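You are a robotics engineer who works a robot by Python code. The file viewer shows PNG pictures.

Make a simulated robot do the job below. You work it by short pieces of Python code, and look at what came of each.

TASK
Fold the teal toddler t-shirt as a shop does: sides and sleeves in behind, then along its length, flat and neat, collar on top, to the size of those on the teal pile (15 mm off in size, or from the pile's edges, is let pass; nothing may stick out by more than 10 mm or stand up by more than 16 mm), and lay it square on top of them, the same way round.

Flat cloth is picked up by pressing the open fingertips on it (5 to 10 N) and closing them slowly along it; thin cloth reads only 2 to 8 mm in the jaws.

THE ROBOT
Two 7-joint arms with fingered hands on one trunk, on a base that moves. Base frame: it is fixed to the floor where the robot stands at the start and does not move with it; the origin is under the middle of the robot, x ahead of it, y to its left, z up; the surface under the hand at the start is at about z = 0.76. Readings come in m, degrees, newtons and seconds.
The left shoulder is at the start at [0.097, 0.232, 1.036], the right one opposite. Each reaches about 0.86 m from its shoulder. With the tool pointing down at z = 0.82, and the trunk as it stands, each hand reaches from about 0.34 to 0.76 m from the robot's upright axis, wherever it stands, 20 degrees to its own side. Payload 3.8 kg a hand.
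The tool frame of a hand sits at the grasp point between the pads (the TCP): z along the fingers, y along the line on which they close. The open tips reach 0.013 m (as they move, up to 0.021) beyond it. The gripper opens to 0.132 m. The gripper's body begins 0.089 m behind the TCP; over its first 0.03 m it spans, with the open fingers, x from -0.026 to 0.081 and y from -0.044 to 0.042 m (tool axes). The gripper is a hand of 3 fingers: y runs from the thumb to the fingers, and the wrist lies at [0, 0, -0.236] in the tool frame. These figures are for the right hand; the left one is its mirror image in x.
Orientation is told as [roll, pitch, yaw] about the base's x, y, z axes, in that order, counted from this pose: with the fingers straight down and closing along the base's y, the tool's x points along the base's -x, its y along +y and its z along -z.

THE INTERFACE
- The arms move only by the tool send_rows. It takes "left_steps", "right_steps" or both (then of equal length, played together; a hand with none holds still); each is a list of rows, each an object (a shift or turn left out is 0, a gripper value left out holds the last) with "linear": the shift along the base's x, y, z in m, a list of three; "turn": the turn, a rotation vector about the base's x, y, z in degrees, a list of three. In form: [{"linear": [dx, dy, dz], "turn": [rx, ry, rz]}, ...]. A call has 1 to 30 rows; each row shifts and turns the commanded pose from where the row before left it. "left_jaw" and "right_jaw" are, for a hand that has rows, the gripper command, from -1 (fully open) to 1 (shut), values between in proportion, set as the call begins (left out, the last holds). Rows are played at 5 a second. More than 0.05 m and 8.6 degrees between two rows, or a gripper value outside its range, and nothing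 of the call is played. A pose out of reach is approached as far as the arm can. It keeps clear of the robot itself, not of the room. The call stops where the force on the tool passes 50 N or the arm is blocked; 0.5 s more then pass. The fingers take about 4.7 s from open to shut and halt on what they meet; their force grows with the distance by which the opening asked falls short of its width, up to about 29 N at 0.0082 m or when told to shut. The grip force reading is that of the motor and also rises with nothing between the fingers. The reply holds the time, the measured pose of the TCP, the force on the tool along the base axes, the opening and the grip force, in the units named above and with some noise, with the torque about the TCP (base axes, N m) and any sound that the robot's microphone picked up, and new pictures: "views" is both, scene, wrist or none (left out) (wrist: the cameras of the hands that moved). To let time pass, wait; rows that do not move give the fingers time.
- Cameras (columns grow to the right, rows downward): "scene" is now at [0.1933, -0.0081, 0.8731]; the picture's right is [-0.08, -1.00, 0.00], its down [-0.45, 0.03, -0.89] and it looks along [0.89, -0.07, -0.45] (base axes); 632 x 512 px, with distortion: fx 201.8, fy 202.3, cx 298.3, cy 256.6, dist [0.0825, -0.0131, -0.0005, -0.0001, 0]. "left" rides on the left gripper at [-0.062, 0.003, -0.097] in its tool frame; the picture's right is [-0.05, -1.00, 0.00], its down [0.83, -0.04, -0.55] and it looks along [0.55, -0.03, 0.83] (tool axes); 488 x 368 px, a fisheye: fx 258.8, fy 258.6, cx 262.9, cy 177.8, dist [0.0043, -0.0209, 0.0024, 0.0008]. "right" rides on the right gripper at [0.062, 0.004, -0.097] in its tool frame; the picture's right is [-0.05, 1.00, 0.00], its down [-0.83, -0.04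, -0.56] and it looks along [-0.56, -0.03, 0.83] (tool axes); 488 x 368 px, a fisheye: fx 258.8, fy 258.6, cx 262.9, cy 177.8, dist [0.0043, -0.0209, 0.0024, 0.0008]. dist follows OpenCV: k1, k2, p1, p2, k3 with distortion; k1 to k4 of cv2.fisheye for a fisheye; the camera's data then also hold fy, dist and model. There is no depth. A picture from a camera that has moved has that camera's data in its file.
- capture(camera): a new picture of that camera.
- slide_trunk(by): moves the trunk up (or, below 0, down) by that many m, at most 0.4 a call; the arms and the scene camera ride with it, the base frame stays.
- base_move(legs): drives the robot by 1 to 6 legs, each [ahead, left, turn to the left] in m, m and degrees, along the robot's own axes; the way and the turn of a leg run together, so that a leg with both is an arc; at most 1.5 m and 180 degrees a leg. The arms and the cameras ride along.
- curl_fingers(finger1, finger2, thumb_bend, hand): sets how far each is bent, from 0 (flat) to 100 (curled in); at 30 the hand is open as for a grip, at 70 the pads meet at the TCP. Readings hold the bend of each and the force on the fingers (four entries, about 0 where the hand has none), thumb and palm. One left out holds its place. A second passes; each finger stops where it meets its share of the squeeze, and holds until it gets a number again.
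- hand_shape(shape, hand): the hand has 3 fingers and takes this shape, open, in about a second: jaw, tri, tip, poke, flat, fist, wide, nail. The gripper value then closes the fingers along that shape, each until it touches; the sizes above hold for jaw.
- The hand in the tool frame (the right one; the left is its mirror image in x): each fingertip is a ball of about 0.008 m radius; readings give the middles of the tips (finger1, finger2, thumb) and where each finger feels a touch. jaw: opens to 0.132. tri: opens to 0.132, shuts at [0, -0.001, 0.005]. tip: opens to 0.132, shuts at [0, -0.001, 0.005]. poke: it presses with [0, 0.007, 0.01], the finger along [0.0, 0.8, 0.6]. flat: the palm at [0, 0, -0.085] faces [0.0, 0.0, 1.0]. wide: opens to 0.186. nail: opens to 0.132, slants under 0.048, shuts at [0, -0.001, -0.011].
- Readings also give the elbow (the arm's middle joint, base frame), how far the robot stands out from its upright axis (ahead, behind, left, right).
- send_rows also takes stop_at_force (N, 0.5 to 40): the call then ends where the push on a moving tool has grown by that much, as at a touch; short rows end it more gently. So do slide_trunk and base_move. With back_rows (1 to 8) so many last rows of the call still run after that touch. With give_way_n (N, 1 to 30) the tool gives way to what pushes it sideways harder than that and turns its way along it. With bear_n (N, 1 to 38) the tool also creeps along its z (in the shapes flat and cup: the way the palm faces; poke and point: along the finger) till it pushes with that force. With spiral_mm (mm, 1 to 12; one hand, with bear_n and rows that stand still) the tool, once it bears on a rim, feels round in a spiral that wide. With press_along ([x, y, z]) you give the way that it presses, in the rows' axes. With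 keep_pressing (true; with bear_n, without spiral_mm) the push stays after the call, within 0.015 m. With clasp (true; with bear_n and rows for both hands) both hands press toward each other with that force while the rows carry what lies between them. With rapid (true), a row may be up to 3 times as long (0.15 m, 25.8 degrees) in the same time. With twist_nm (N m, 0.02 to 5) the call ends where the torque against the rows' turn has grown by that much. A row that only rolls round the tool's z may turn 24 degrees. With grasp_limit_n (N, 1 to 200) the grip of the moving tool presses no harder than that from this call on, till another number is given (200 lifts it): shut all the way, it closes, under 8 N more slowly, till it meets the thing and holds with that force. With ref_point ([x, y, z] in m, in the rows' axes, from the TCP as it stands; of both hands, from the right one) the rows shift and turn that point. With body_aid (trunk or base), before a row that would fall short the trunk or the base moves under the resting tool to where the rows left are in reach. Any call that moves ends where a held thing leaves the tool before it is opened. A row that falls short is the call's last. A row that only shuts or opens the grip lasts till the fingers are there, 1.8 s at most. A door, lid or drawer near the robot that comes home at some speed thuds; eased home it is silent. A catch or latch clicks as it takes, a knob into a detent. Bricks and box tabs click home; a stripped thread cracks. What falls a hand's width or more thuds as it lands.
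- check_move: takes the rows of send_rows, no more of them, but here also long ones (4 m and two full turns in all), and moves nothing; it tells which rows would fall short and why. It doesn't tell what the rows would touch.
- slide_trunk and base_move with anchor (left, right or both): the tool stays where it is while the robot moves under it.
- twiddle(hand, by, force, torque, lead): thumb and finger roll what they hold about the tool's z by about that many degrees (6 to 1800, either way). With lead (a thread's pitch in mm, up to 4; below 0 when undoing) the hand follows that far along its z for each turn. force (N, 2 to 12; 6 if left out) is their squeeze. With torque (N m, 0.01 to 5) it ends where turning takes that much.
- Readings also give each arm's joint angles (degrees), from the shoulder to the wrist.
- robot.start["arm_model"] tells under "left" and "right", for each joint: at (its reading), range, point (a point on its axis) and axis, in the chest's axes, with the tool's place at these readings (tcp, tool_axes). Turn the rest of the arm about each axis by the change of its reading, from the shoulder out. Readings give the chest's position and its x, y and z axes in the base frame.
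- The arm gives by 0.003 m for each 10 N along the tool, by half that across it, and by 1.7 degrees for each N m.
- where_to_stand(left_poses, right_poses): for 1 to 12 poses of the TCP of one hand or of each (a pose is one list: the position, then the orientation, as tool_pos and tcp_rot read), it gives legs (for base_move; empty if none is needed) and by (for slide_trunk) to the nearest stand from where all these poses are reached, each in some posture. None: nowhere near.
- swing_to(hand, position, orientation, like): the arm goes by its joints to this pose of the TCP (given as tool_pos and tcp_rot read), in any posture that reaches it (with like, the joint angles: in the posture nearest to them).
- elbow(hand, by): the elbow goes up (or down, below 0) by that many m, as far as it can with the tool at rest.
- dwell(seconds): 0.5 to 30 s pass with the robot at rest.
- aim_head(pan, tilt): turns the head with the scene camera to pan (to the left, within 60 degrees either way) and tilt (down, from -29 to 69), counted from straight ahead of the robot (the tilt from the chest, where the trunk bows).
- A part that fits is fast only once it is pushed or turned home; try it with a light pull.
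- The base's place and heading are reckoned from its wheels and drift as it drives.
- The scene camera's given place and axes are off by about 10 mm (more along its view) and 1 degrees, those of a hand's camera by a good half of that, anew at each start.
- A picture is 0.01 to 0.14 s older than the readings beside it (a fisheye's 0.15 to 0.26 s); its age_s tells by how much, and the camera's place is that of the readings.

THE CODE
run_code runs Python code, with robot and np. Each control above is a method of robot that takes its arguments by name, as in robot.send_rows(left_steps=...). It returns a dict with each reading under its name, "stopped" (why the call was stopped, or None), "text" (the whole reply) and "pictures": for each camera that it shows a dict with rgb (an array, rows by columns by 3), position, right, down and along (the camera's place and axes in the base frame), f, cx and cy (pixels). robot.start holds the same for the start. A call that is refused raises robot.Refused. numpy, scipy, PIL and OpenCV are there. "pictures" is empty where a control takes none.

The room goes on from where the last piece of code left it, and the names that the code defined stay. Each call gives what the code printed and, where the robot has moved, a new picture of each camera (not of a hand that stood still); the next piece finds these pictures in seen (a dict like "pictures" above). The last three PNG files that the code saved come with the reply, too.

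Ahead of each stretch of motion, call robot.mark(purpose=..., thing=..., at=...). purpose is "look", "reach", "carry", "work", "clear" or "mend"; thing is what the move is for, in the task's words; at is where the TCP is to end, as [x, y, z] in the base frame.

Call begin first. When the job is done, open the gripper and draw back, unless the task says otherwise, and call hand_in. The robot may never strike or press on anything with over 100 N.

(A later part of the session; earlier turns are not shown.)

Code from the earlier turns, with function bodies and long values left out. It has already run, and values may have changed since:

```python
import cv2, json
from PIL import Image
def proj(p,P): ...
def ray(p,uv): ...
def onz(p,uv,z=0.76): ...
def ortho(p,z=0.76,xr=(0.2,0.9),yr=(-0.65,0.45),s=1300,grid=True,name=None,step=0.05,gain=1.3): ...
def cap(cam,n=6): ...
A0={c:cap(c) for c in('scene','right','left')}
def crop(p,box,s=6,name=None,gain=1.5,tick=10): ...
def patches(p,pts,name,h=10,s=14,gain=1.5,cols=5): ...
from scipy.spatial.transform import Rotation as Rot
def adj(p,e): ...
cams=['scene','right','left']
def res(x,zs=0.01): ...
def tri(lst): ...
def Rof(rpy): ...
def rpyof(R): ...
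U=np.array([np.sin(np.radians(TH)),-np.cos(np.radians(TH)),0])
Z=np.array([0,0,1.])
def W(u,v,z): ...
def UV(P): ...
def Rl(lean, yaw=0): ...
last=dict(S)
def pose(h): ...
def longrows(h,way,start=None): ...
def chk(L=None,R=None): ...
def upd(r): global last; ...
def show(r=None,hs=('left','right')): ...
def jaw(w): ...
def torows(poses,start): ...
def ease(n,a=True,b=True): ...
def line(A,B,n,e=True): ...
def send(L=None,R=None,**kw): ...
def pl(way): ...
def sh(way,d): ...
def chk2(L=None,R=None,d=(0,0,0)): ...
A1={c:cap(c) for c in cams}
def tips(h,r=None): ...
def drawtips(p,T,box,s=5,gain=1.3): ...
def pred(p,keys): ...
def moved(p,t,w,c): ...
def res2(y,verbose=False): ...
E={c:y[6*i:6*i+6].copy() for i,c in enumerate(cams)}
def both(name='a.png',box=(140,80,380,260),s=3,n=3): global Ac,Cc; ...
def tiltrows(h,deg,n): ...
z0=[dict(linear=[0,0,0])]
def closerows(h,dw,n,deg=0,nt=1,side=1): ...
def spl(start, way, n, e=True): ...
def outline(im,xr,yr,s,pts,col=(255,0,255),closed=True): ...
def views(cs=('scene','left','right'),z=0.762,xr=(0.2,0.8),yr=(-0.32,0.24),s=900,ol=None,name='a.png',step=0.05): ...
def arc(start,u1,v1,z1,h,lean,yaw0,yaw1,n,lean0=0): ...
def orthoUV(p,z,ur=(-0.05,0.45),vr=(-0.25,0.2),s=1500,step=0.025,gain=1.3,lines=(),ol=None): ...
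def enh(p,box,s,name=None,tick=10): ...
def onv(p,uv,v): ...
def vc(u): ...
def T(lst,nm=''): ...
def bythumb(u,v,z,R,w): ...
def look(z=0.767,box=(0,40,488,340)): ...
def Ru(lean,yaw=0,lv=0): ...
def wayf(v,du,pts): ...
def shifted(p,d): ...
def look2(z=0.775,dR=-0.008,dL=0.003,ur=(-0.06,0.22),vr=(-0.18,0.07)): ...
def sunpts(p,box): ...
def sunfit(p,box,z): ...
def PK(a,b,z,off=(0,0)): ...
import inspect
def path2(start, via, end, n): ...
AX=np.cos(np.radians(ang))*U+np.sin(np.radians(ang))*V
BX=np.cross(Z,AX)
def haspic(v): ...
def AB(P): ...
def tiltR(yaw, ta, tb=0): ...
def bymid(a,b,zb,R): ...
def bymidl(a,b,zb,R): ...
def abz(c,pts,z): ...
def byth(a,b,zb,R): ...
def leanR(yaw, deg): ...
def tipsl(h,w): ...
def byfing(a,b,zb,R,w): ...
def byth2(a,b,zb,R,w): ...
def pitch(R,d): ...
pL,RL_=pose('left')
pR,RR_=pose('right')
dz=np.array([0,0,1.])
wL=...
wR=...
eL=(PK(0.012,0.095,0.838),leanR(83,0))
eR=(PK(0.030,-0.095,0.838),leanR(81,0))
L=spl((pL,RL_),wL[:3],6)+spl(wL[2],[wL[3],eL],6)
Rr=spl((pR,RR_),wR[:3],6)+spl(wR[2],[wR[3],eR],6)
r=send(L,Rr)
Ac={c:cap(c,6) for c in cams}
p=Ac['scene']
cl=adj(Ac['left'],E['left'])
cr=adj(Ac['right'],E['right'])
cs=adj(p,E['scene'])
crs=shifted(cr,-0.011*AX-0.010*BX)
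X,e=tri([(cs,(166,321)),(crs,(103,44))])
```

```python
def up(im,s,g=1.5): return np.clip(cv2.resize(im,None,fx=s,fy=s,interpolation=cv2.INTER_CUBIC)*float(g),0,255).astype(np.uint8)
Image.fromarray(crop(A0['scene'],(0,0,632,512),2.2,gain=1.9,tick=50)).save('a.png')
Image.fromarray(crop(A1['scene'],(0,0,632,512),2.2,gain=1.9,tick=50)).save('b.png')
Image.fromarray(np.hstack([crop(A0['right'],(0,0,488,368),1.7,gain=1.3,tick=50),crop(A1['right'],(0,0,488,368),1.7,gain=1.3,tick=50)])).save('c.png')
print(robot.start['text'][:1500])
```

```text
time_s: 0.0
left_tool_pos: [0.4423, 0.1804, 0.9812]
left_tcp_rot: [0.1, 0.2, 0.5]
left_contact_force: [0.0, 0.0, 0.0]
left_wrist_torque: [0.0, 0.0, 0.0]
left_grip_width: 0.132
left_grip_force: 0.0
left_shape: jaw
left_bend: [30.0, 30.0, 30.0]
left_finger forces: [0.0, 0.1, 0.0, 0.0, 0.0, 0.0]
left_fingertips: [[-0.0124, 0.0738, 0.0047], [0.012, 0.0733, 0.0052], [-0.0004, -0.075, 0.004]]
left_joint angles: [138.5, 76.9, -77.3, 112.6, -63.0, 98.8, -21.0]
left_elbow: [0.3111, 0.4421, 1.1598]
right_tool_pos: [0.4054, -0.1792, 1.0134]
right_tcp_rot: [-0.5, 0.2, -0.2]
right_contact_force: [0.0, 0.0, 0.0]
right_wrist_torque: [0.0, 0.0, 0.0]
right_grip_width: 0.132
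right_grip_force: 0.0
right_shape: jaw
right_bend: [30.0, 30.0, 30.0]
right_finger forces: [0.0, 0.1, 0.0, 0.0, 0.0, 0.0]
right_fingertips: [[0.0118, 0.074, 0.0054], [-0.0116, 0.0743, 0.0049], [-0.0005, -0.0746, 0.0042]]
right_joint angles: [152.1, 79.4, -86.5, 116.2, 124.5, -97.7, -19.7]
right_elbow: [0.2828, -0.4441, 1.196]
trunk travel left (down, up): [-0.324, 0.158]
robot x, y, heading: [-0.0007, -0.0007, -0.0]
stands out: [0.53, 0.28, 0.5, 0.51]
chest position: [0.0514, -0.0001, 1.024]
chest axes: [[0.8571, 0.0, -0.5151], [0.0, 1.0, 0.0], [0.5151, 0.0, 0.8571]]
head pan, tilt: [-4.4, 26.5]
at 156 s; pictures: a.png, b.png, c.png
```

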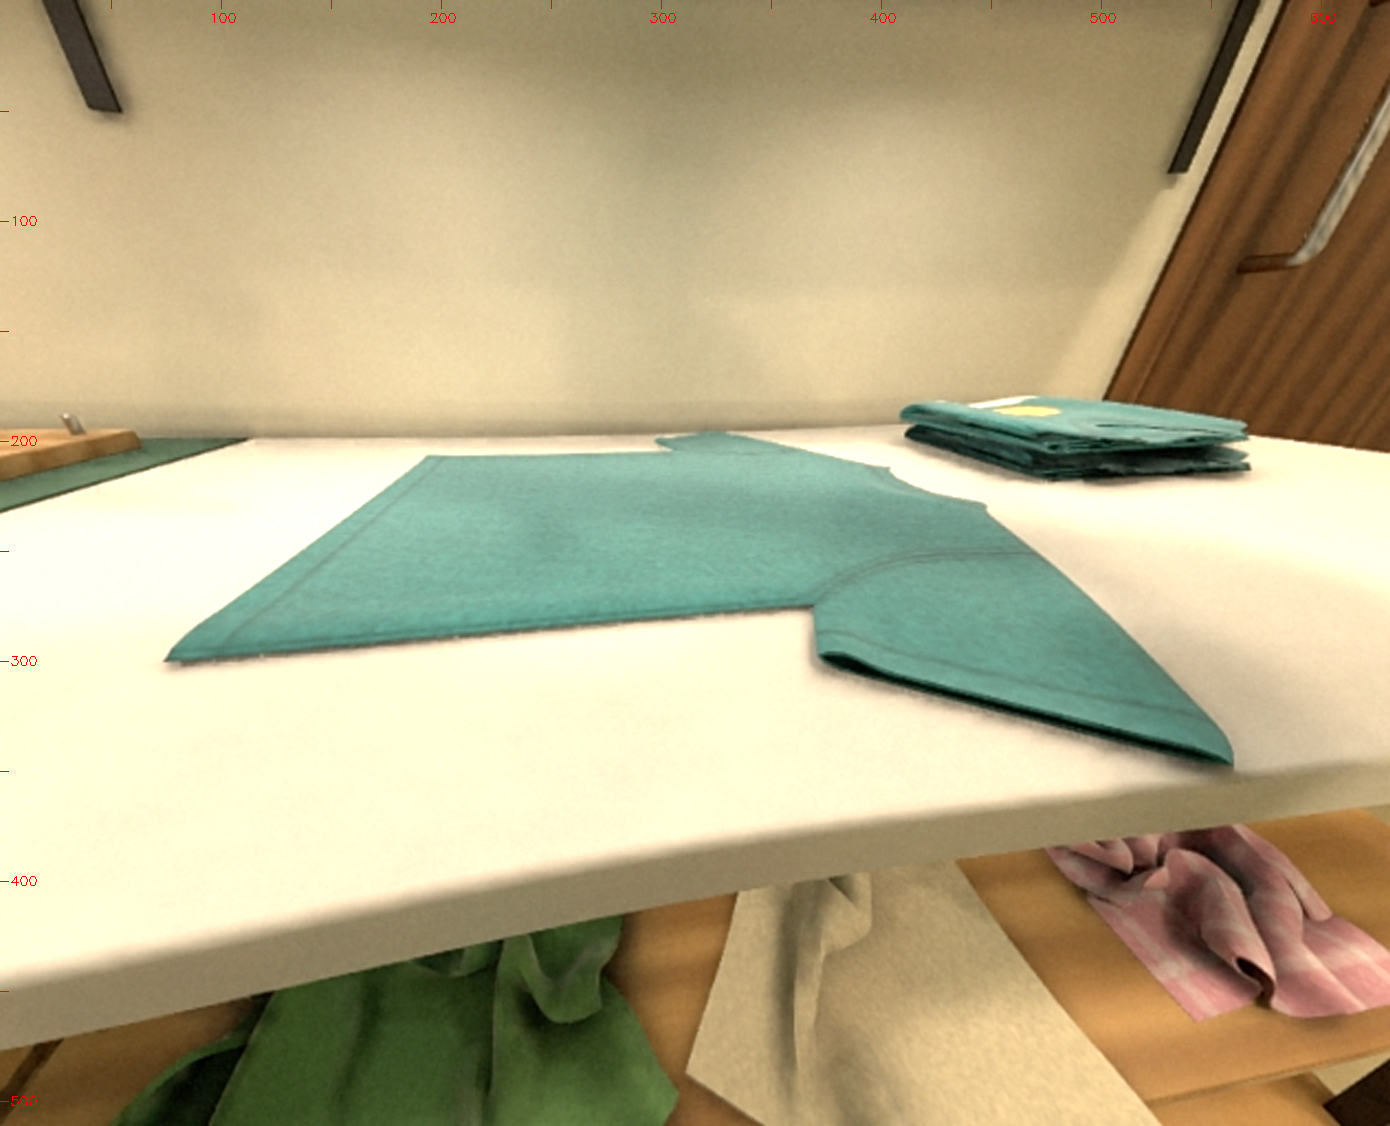

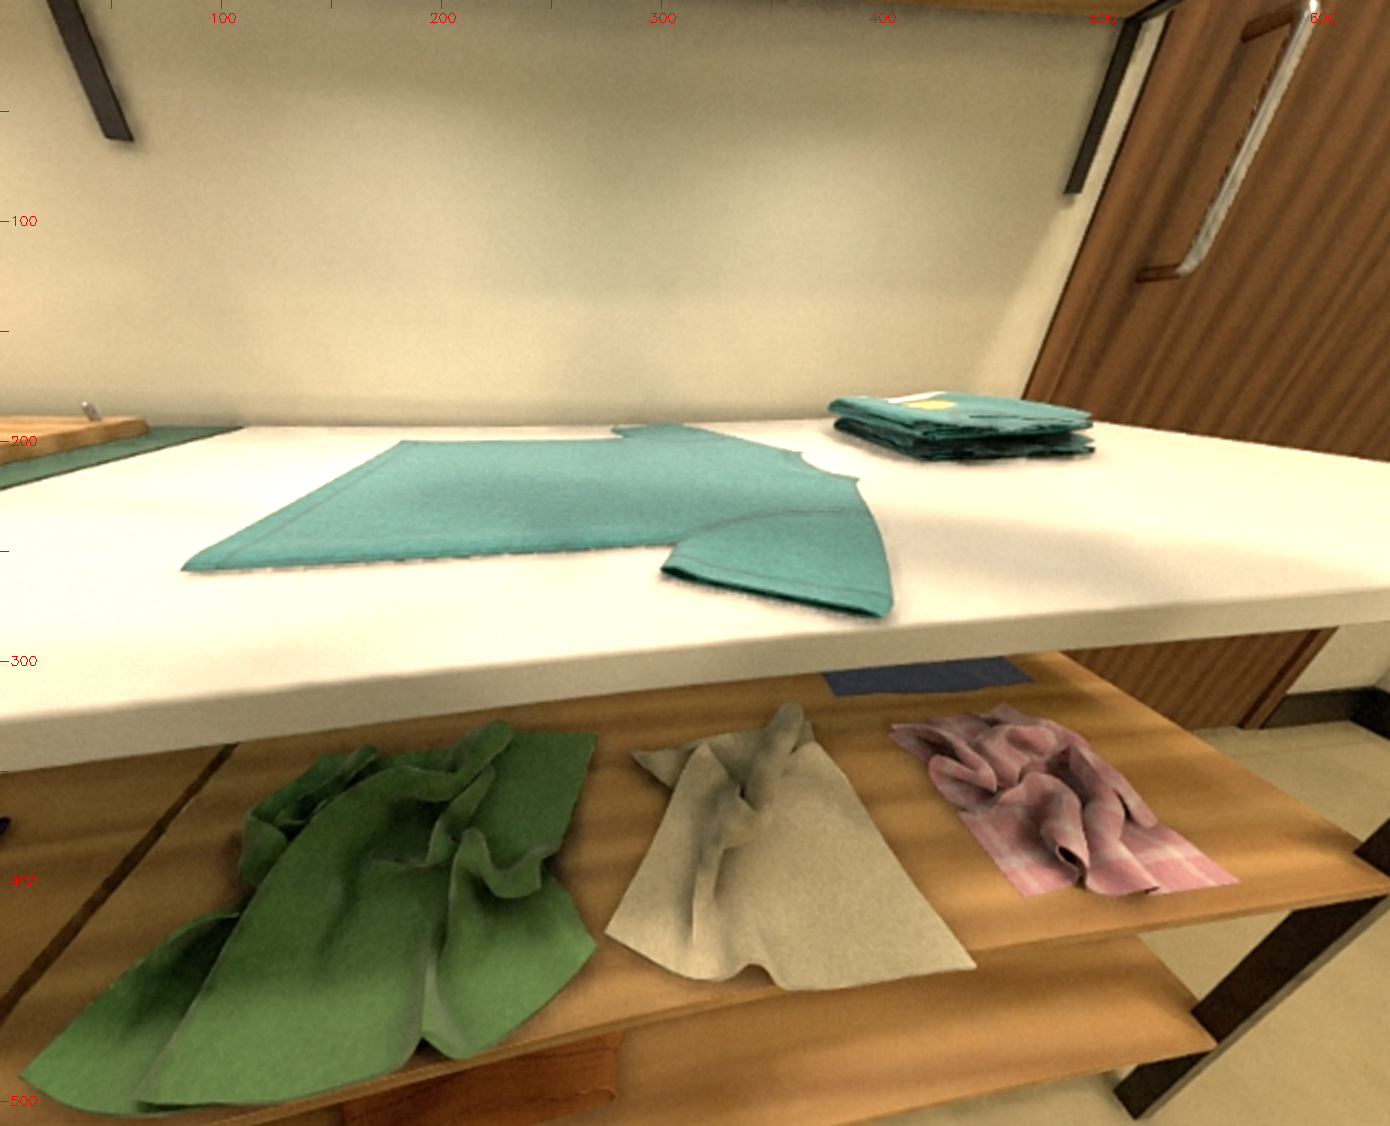

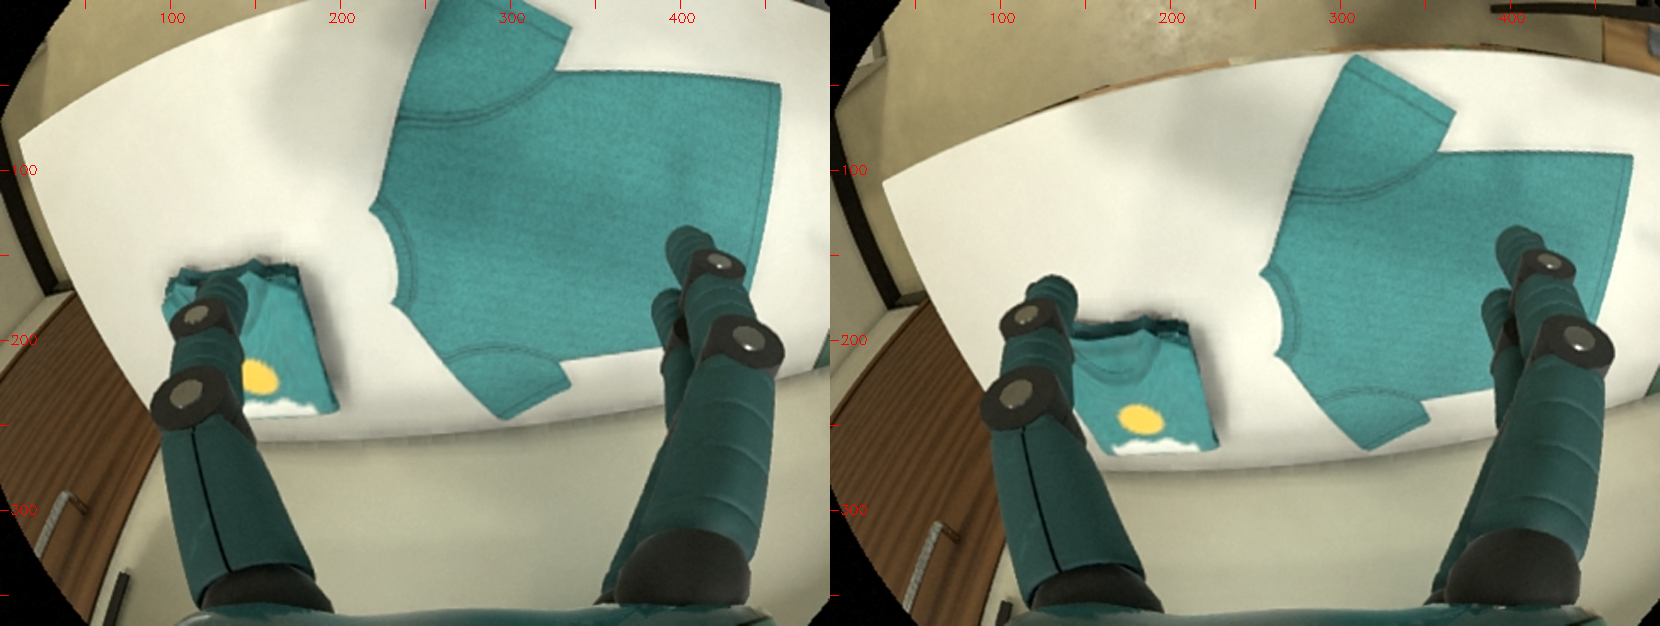

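```python
def RR3(yaw,lf=0,lx=0):
    # lf>0: wrist to the fingers' side; lx>0: wrist to the side that is +v at yaw 0 (left at yaw 90)
    R=leanR(yaw,lf); R0=Ru(0,yaw); sd=-R0[:,0]
    return Rot.from_rotvec(np.cross(Z,sd)*np.radians(lx)).as_matrix()@R
def pair(u,v,z,yaw,lf,sep=0.116,lx=4):
    sd=-Ru(0,yaw)[:,0]; c=W(u,v,z)
    return (c+sd*sep/2,RR3(yaw,lf,lx)),(c-sd*sep/2,RR3(yaw,lf,-lx))
def chkpairs(ps,d=(0,0,0)):
    chk2([q[0] for q in ps],[q[1] for q in ps],d)
pin=UV(PK(0.141,0.003,0)); print(pin)
hov=pair(pin[0],pin[1],0.822,-5.5,-9); g=pair(pin[0],pin[1],0.78,-5.5,-9)
ps=[hov,g,pair(0.115,-0.095,0.84,15,-4),pair(0.13,-0.11,0.92,50,0),pair(0.19,-0.11,0.985,89,5)]
chkpairs(ps)
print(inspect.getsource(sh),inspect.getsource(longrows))
for dy in (-0.30,-0.35,-0.39):
    d=np.array([0.026-dy*0.084,dy,0]); print('base shift',d)
    lay=[pair(0.572,-0.11,0.985,89,5),pair(0.572,-0.03,0.995,89,25),pair(0.572,0.03,0.95,89,38),pair(0.572,0.09,0.885,89,36),pair(0.572,0.156,0.812,89,12),pair(0.572,0.19,0.812,89,25)]
    chkpairs(ps+[((q[0][0]-d,q[0][1]),(q[1][0]-d,q[1][1])) for q in lay])
```

```text
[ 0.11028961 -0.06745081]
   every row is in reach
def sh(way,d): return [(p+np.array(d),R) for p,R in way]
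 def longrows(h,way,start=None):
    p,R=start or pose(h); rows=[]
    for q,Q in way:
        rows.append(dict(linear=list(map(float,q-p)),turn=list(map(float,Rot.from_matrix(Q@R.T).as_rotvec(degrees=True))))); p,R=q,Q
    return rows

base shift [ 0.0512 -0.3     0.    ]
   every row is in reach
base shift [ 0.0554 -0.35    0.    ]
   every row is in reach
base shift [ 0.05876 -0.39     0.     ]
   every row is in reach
at 156 s; pictures: scene
```

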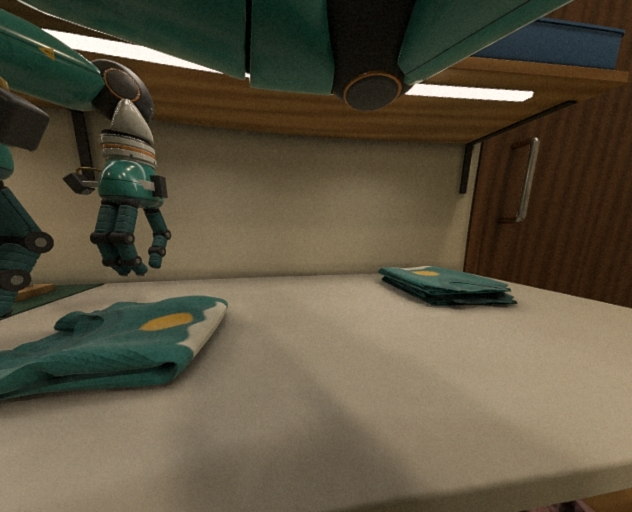

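```python
pL,RL_=pose('left'); pR,RR_=pose('right')
hL=(PK(0.137,0.062,0.818),RR3(-5.5,-9,4)); hR=(PK(0.148,-0.056,0.818),RR3(-5.5,-9,-4))
for n in (15,16,17,18):
    L=path2((pL,RL_),(PK(0.08,0.082,0.836),hL[1]),hL,n); Rr=path2((pR,RR_),(PK(0.095,-0.08,0.836),hR[1]),hR,n)
    mx=max(np.linalg.norm(r['turn']) for r in torows(L,pose('left'))+torows(Rr,pose('right')))
    if mx<8.5: break
print(n,mx); chk2(L[3::3]+[hL],Rr[3::3]+[hR])
robot.mark(purpose='reach',thing='folded teal toddler t-shirt (corners of the fold)',at=[float(a) for a in PK(0.143,0.003,0.78)])
r=send(L,Rr); show(r)
Ac={c:cap(c,6) for c in cams}; p=Ac['scene']
cl=adj(Ac['left'],E['left']); cr=adj(Ac['right'],E['right']); cs=adj(p,E['scene'])
Image.fromarray(np.hstack([crop(Ac['left'],(40,40,380,330),2.5,gain=1.9,tick=20),crop(Ac['right'],(140,40,480,330),2.5,gain=1.4,tick=20)])).save('b.png')
Image.fromarray(np.hstack([orthoUV(c,0.772,vr=(-0.19,0.07),s=2600,ur=(-0.10,0.17)) for c in (cl,cr)])).save('a.png')
Image.fromarray(crop(p,(0,270,280,420),5,gain=2.0,tick=10)).save('c.png')
```

```text
15 7.670824813487516
   every row is in reach
t 159.4 stopped None
left [0.4951, 0.0458, 0.8177] uv [ 0.114  -0.0075] [8.9, 4.1, -0.8] F [0.7, -0.5, 0.0] w 0.0328 g 0.1 
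   ff [0.1, 0.0, 0.0, 0.0, 0.0, 0.0] tips [[-0.0118, 0.0234, 0.0053], [0.0123, 0.0242, 0.0047], [-0.0001, -0.025, 0.0043]] 
   q [121.9, 49.4, -81.3, 92.6, -82.1, 95.5, -21.3] elb [0.3809, 0.2781, 1.0691]
right [0.3767, 0.04, 0.818] uv [ 0.1098 -0.1259] [9.2, -4.1, -0.7] F [-0.4, 0.2, 0.0] w 0.0323 g 0.1 
   ff [0.0, 0.0, 0.0, 0.0, 0.0, 0.0] tips [[0.0121, 0.0244, 0.0048], [-0.0119, 0.0246, 0.0052], [0.0003, -0.025, 0.0043]] 
   q [115.1, 31.4, -67.2, 109.8, 83.3, -89.4, 13.0] elb [0.3969, -0.2921, 1.0119]
at 159 s; pictures: scene, right, left, b.png, a.png, c.png
```

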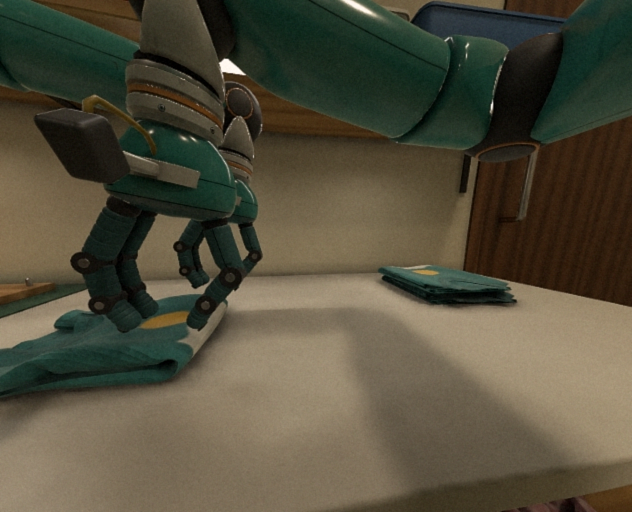

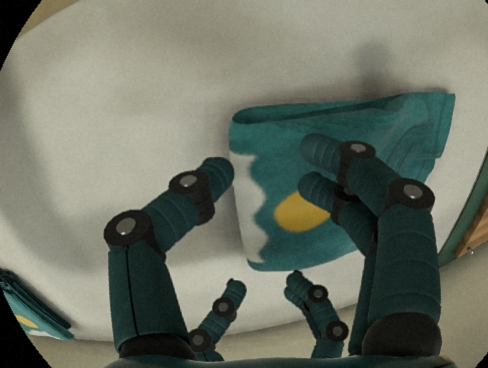

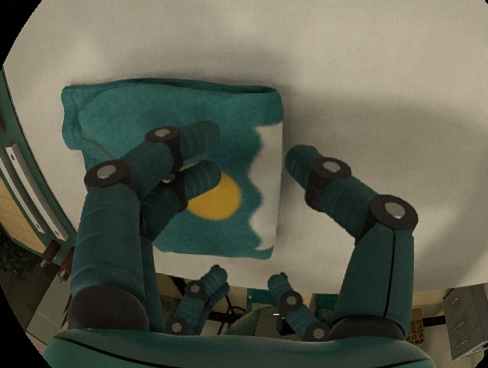

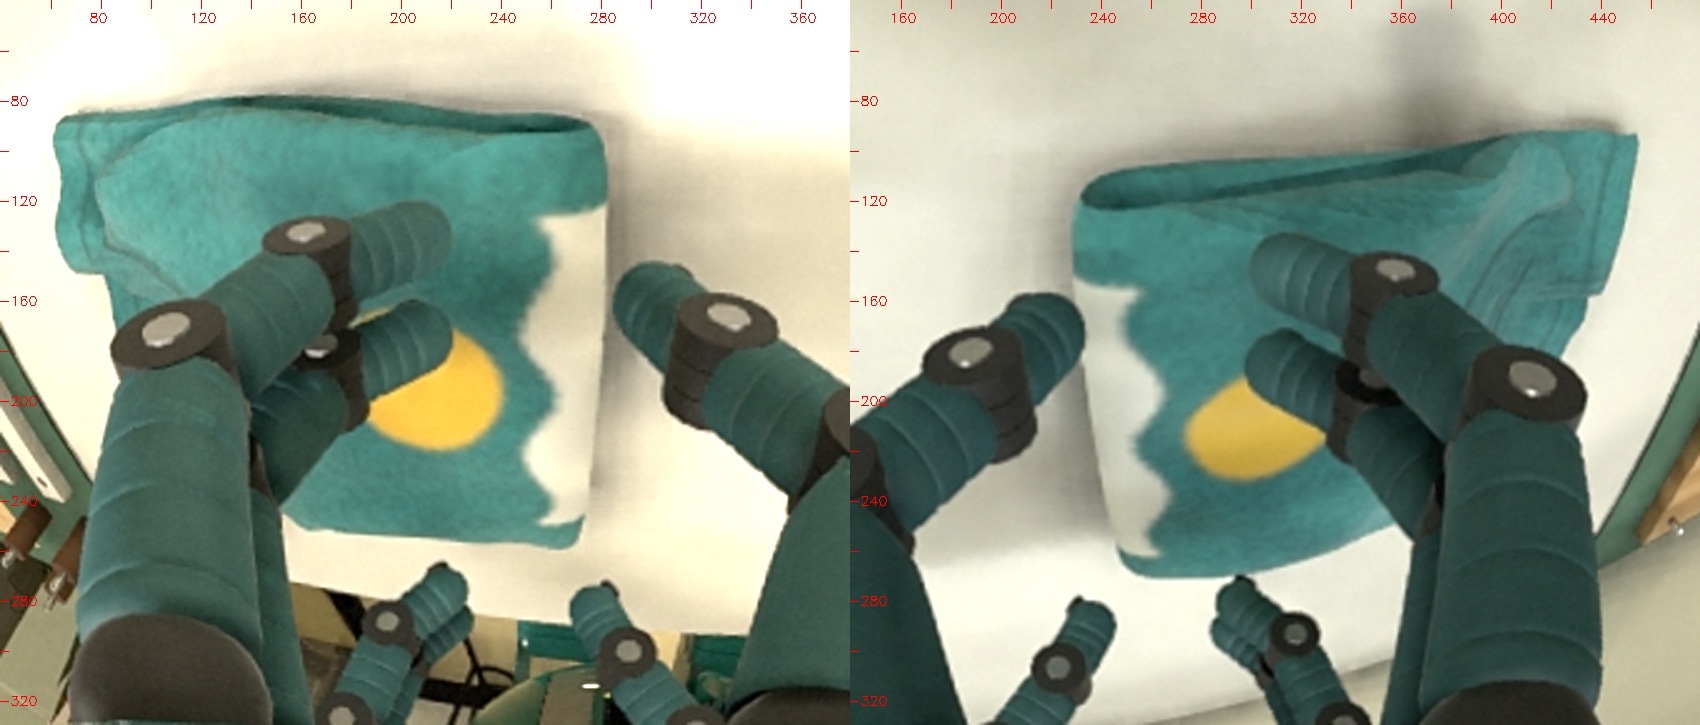

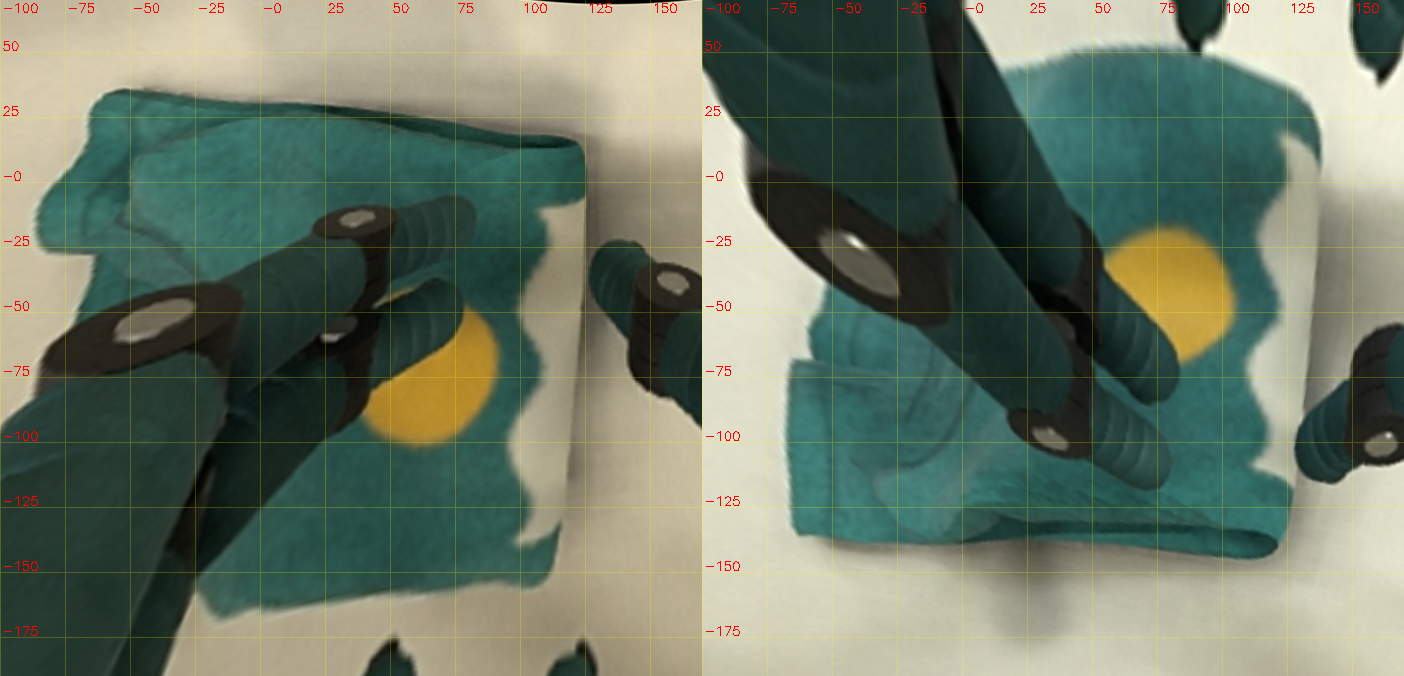

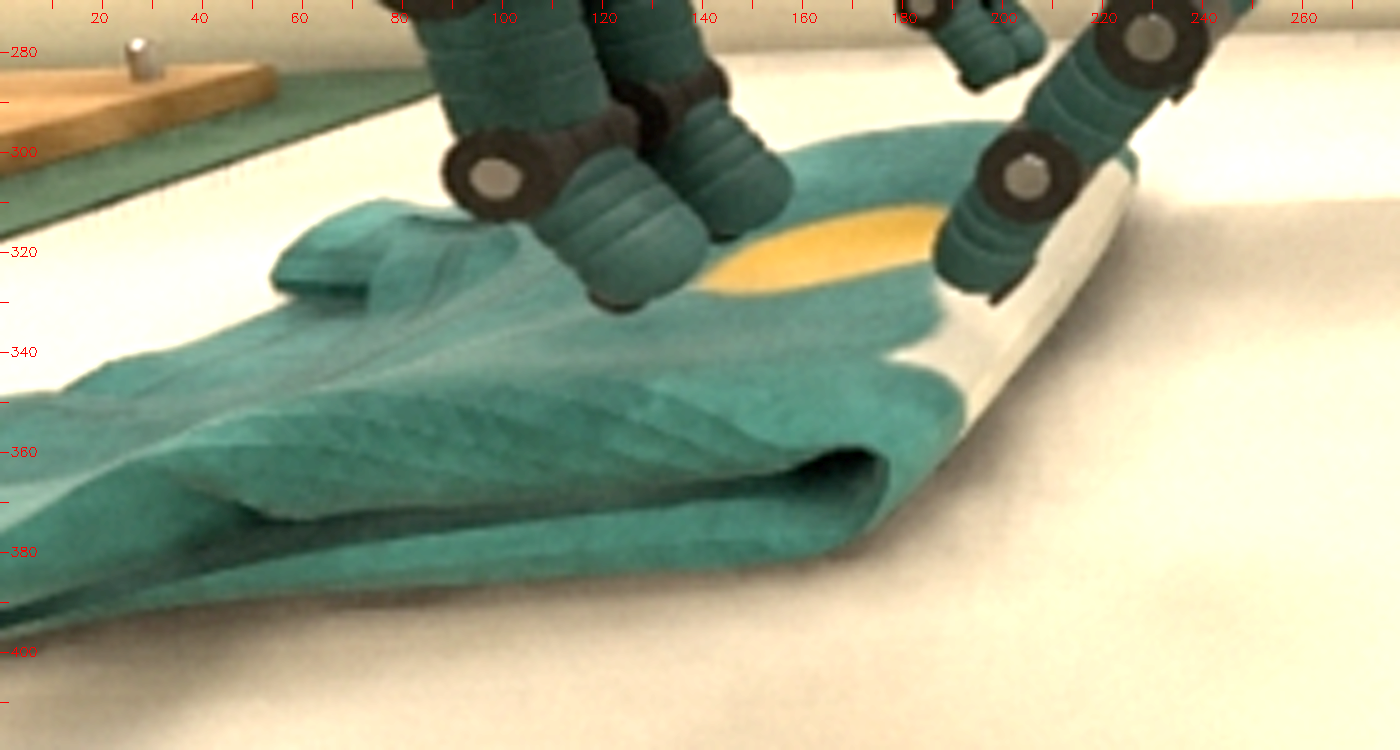

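```python
def byth_uv(u,v,zb,R,h):
    return (W(u,v,zb+0.008)-R@np.array(last[h+'_fingertips'][2]),R)
RLg=RR3(-4.5,-9,3); RRg=RR3(-5.5,-9,-3)
gL=byth_uv(0.1355,-0.0095,0.7645,RLg,'left'); gR=byth_uv(0.1365,-0.1225,0.7645,RRg,'right')
for h,g in (('left',gL),('right',gR)):
    tp=g[0]+np.array(last[h+'_fingertips'])@g[1].T; print(h,np.round(UV(tp)*1000).tolist(),np.round(tp[:,2],4),g[0][2])
chk2([gL],[gR])
pL,RL_=pose('left'); pR,RR_=pose('right')
L=spl((pL,RL_),[(gL[0]+[0,0,0.02]+0.002*U,RLg),gL],6); Rr=spl((pR,RR_),[(gR[0]+[0,0,0.02]+0.002*U,RRg),gR],6)
r=send(L,Rr); show(r)
r=upd(robot.send_rows(left_steps=z0*4,right_steps=z0*4,bear_n=5)); show(r)
for h in ('left','right'): print(h,np.round(UV(tips(h))*1000).tolist(),np.round(tips(h)[:,2],4))
Ac={c:cap(c,6) for c in cams}; p=Ac['scene']
Image.fromarray(np.hstack([crop(Ac['left'],(120,70,380,310),3,gain=1.9,tick=20),crop(Ac['right'],(140,80,400,320),3,gain=1.4,tick=20)])).save('b.png')
Image.fromarray(crop(p,(0,270,280,420),5,gain=2.0,tick=10)).save('c.png')
```

```text
left [[89.0, 6.0], [86.0, -18.0], [136.0, -9.0]] [0.7785 0.7804 0.7725] 0.7806519749383114
right [[87.0, -130.0], [89.0, -106.0], [137.0, -123.0]] [0.7791 0.78   0.7725] 0.7806624421295599
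   every row is in reach
t 161.0 stopped None
left [0.4945, 0.048, 0.7809] uv [ 0.1117 -0.0079] [8.9, 3.3, 0.0] F [0.6, -0.7, 1.0] w 0.0328 g 0.1 
   ff [0.0, 0.0, 0.1, 0.1, 0.1, 0.0] tips [[-0.0118, 0.0234, 0.0053], [0.0123, 0.0242, 0.0047], [-0.0001, -0.025, 0.0043]] 
   q [118.6, 49.0, -82.8, 93.8, -85.7, 92.1, -19.5] elb [0.3819, 0.28, 1.0501]
right [0.3819, 0.0374, 0.7811] uv [ 0.1129 -0.121 ] [8.6, -3.0, -0.6] F [-0.2, 0.0, 0.5] w 0.0323 g 0.1 
   ff [0.0, 0.0, 0.0, 0.1, 0.1, 0.0] tips [[0.0121, 0.0244, 0.0048], [-0.0119, 0.0246, 0.0052], [0.0003, -0.025, 0.0043]] 
   q [111.6, 31.0, -69.8, 108.2, 80.2, -87.3, 10.9] elb [0.3951, -0.2949, 0.99]
t 162.1 stopped None
left [0.4945, 0.0485, 0.778] uv [ 0.1112 -0.0078] [9.0, 3.3, 0.0] F [0.7, -0.8, 3.4] w 0.033 g 0.1 
   ff [0.1, 0.0, 0.1, 0.0, 0.0, 0.0] tips [[-0.0118, 0.0234, 0.0053], [0.0123, 0.0242, 0.0047], [-0.0001, -0.025, 0.0043]] 
   q [118.3, 48.9, -82.9, 93.8, -86.0, 91.9, -19.6] elb [0.3819, 0.2811, 1.049]
right [0.3819, 0.0386, 0.7772] uv [ 0.1117 -0.1209] [8.7, -3.0, -0.6] F [-0.4, 0.2, 1.7] w 0.0325 g 0.1 
   ff [0.0, 0.1, 0.1, 0.0, 0.1, 0.0] tips [[0.0121, 0.0244, 0.0048], [-0.0119, 0.0246, 0.0052], [0.0003, -0.025, 0.0043]] 
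   q [111.2, 30.8, -70.1, 108.0, 79.7, -87.0, 10.9] elb [0.3952, -0.2941, 0.9882]
left [[88.0, 6.0], [86.0, -18.0], [135.0, -10.0]] [0.7757 0.7779 0.7698]
right [[86.0, -131.0], [88.0, -107.0], [136.0, -123.0]] [0.7755 0.7764 0.7692]
at 162 s; pictures: scene, right, left, b.png, c.png
```

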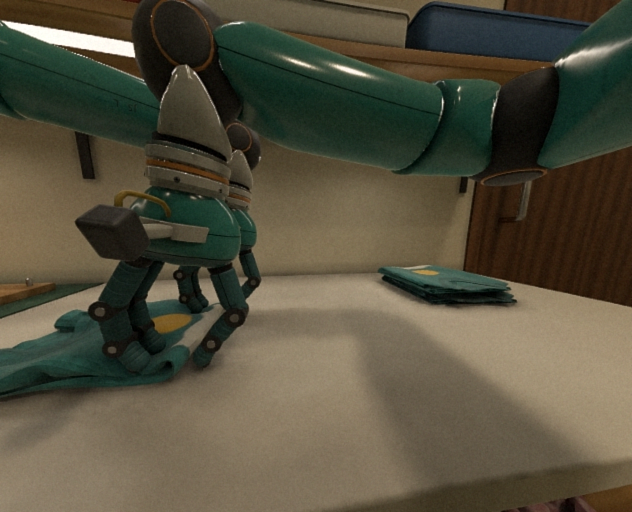

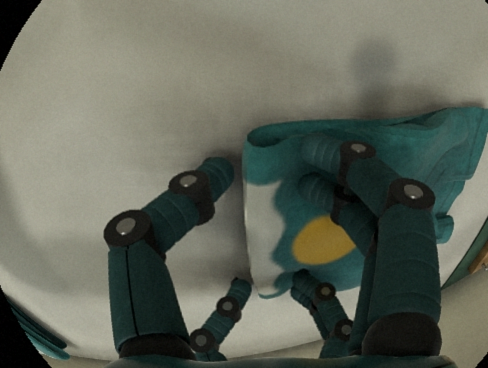

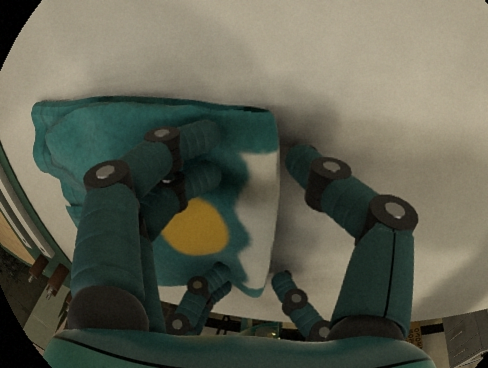

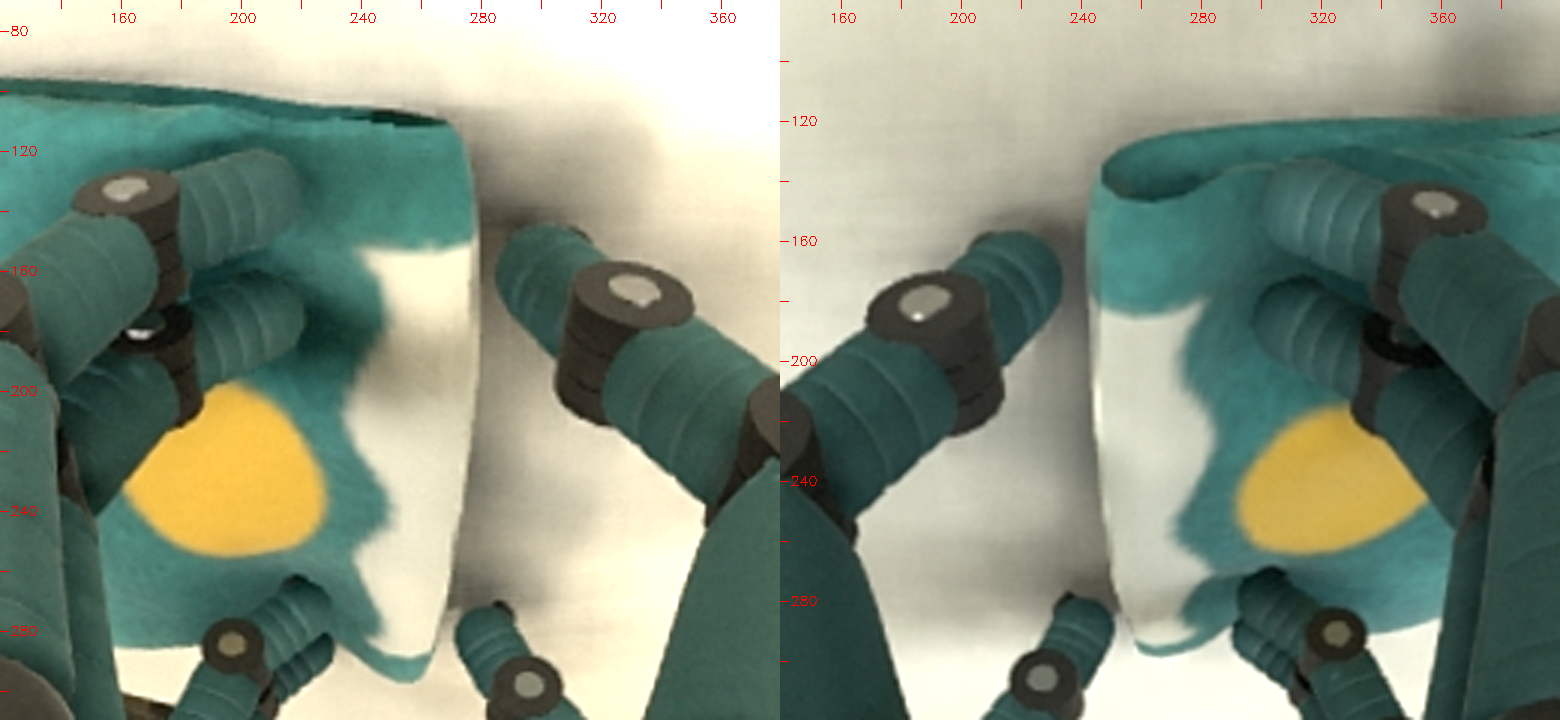

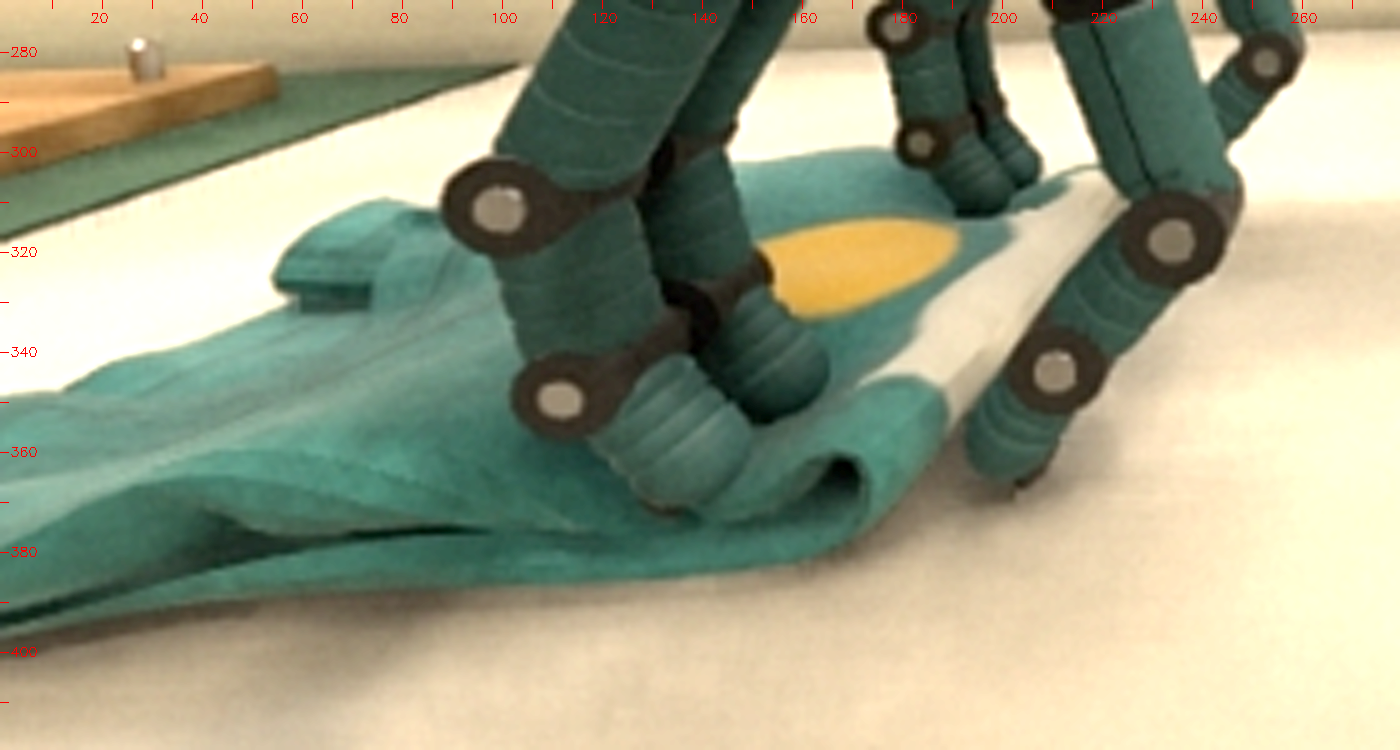

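```python
r=upd(robot.send_rows(left_steps=z0*2,right_steps=z0*2,bear_n=5))
print(r['left_contact_force'],r['right_contact_force'])
cL=closerows('left',0.030,6,-4,4,side=-1)+z0*3; cR=closerows('right',0.030,6,-4,4,side=-1)+z0*3
print(cL[0])
r=upd(robot.send_rows(left_steps=cL,right_steps=cR,left_jaw=1,right_jaw=1,grasp_limit_n=13,bear_n=4)); show(r)
Ac={c:cap(c,6) for c in cams}; p=Ac['scene']
Image.fromarray(np.hstack([crop(Ac['left'],(120,70,380,310),3,gain=1.9,tick=20),crop(Ac['right'],(140,80,400,320),3,gain=1.4,tick=20)])).save('b.png')
Image.fromarray(crop(p,(0,270,280,420),5,gain=2.0,tick=10)).save('c.png')
```

```text
[0.8, -1.5, 4.6] [-0.3, 0.1, 2.8]
{'linear': [2.2102280739147725e-05, 0.0024999022959280087, 0.0], 'turn': [0.9999609183712035, -0.00884091229565909, -0.0]}
t 165.3 stopped None
left [0.4938, 0.0628, 0.7811] uv [ 0.0969 -0.0073] [13.0, 3.0, 0.2] F [-0.1, -1.0, 5.0] w 0.0 g 12.6 
   ff [0.0, 0.1, 0.0, 0.1, 0.0, 0.1] tips [[-0.0115, 0.0074, 0.0061], [0.0121, 0.0082, 0.0064], [-0.0004, -0.0122, 0.0052]] 
   q [119.3, 48.8, -84.2, 94.0, -86.7, 94.7, -19.1] elb [0.3829, 0.279, 1.053]
right [0.382, 0.0545, 0.7777] uv [ 0.0958 -0.1194] [13.2, -3.3, -1.2] F [-0.5, 0.7, 4.4] w 0.001 g 12.8 
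   ff [0.1, 0.0, 0.1, 0.0, 0.0, 0.0] tips [[0.0119, 0.0045, 0.0055], [-0.0117, 0.0071, 0.0063], [-0.0003, -0.0152, 0.0052]] 
   q [109.7, 30.6, -69.1, 108.6, 77.2, -83.8, 11.4] elb [0.3939, -0.296, 0.9792]
at 165 s; pictures: scene, right, left, b.png, c.png
```

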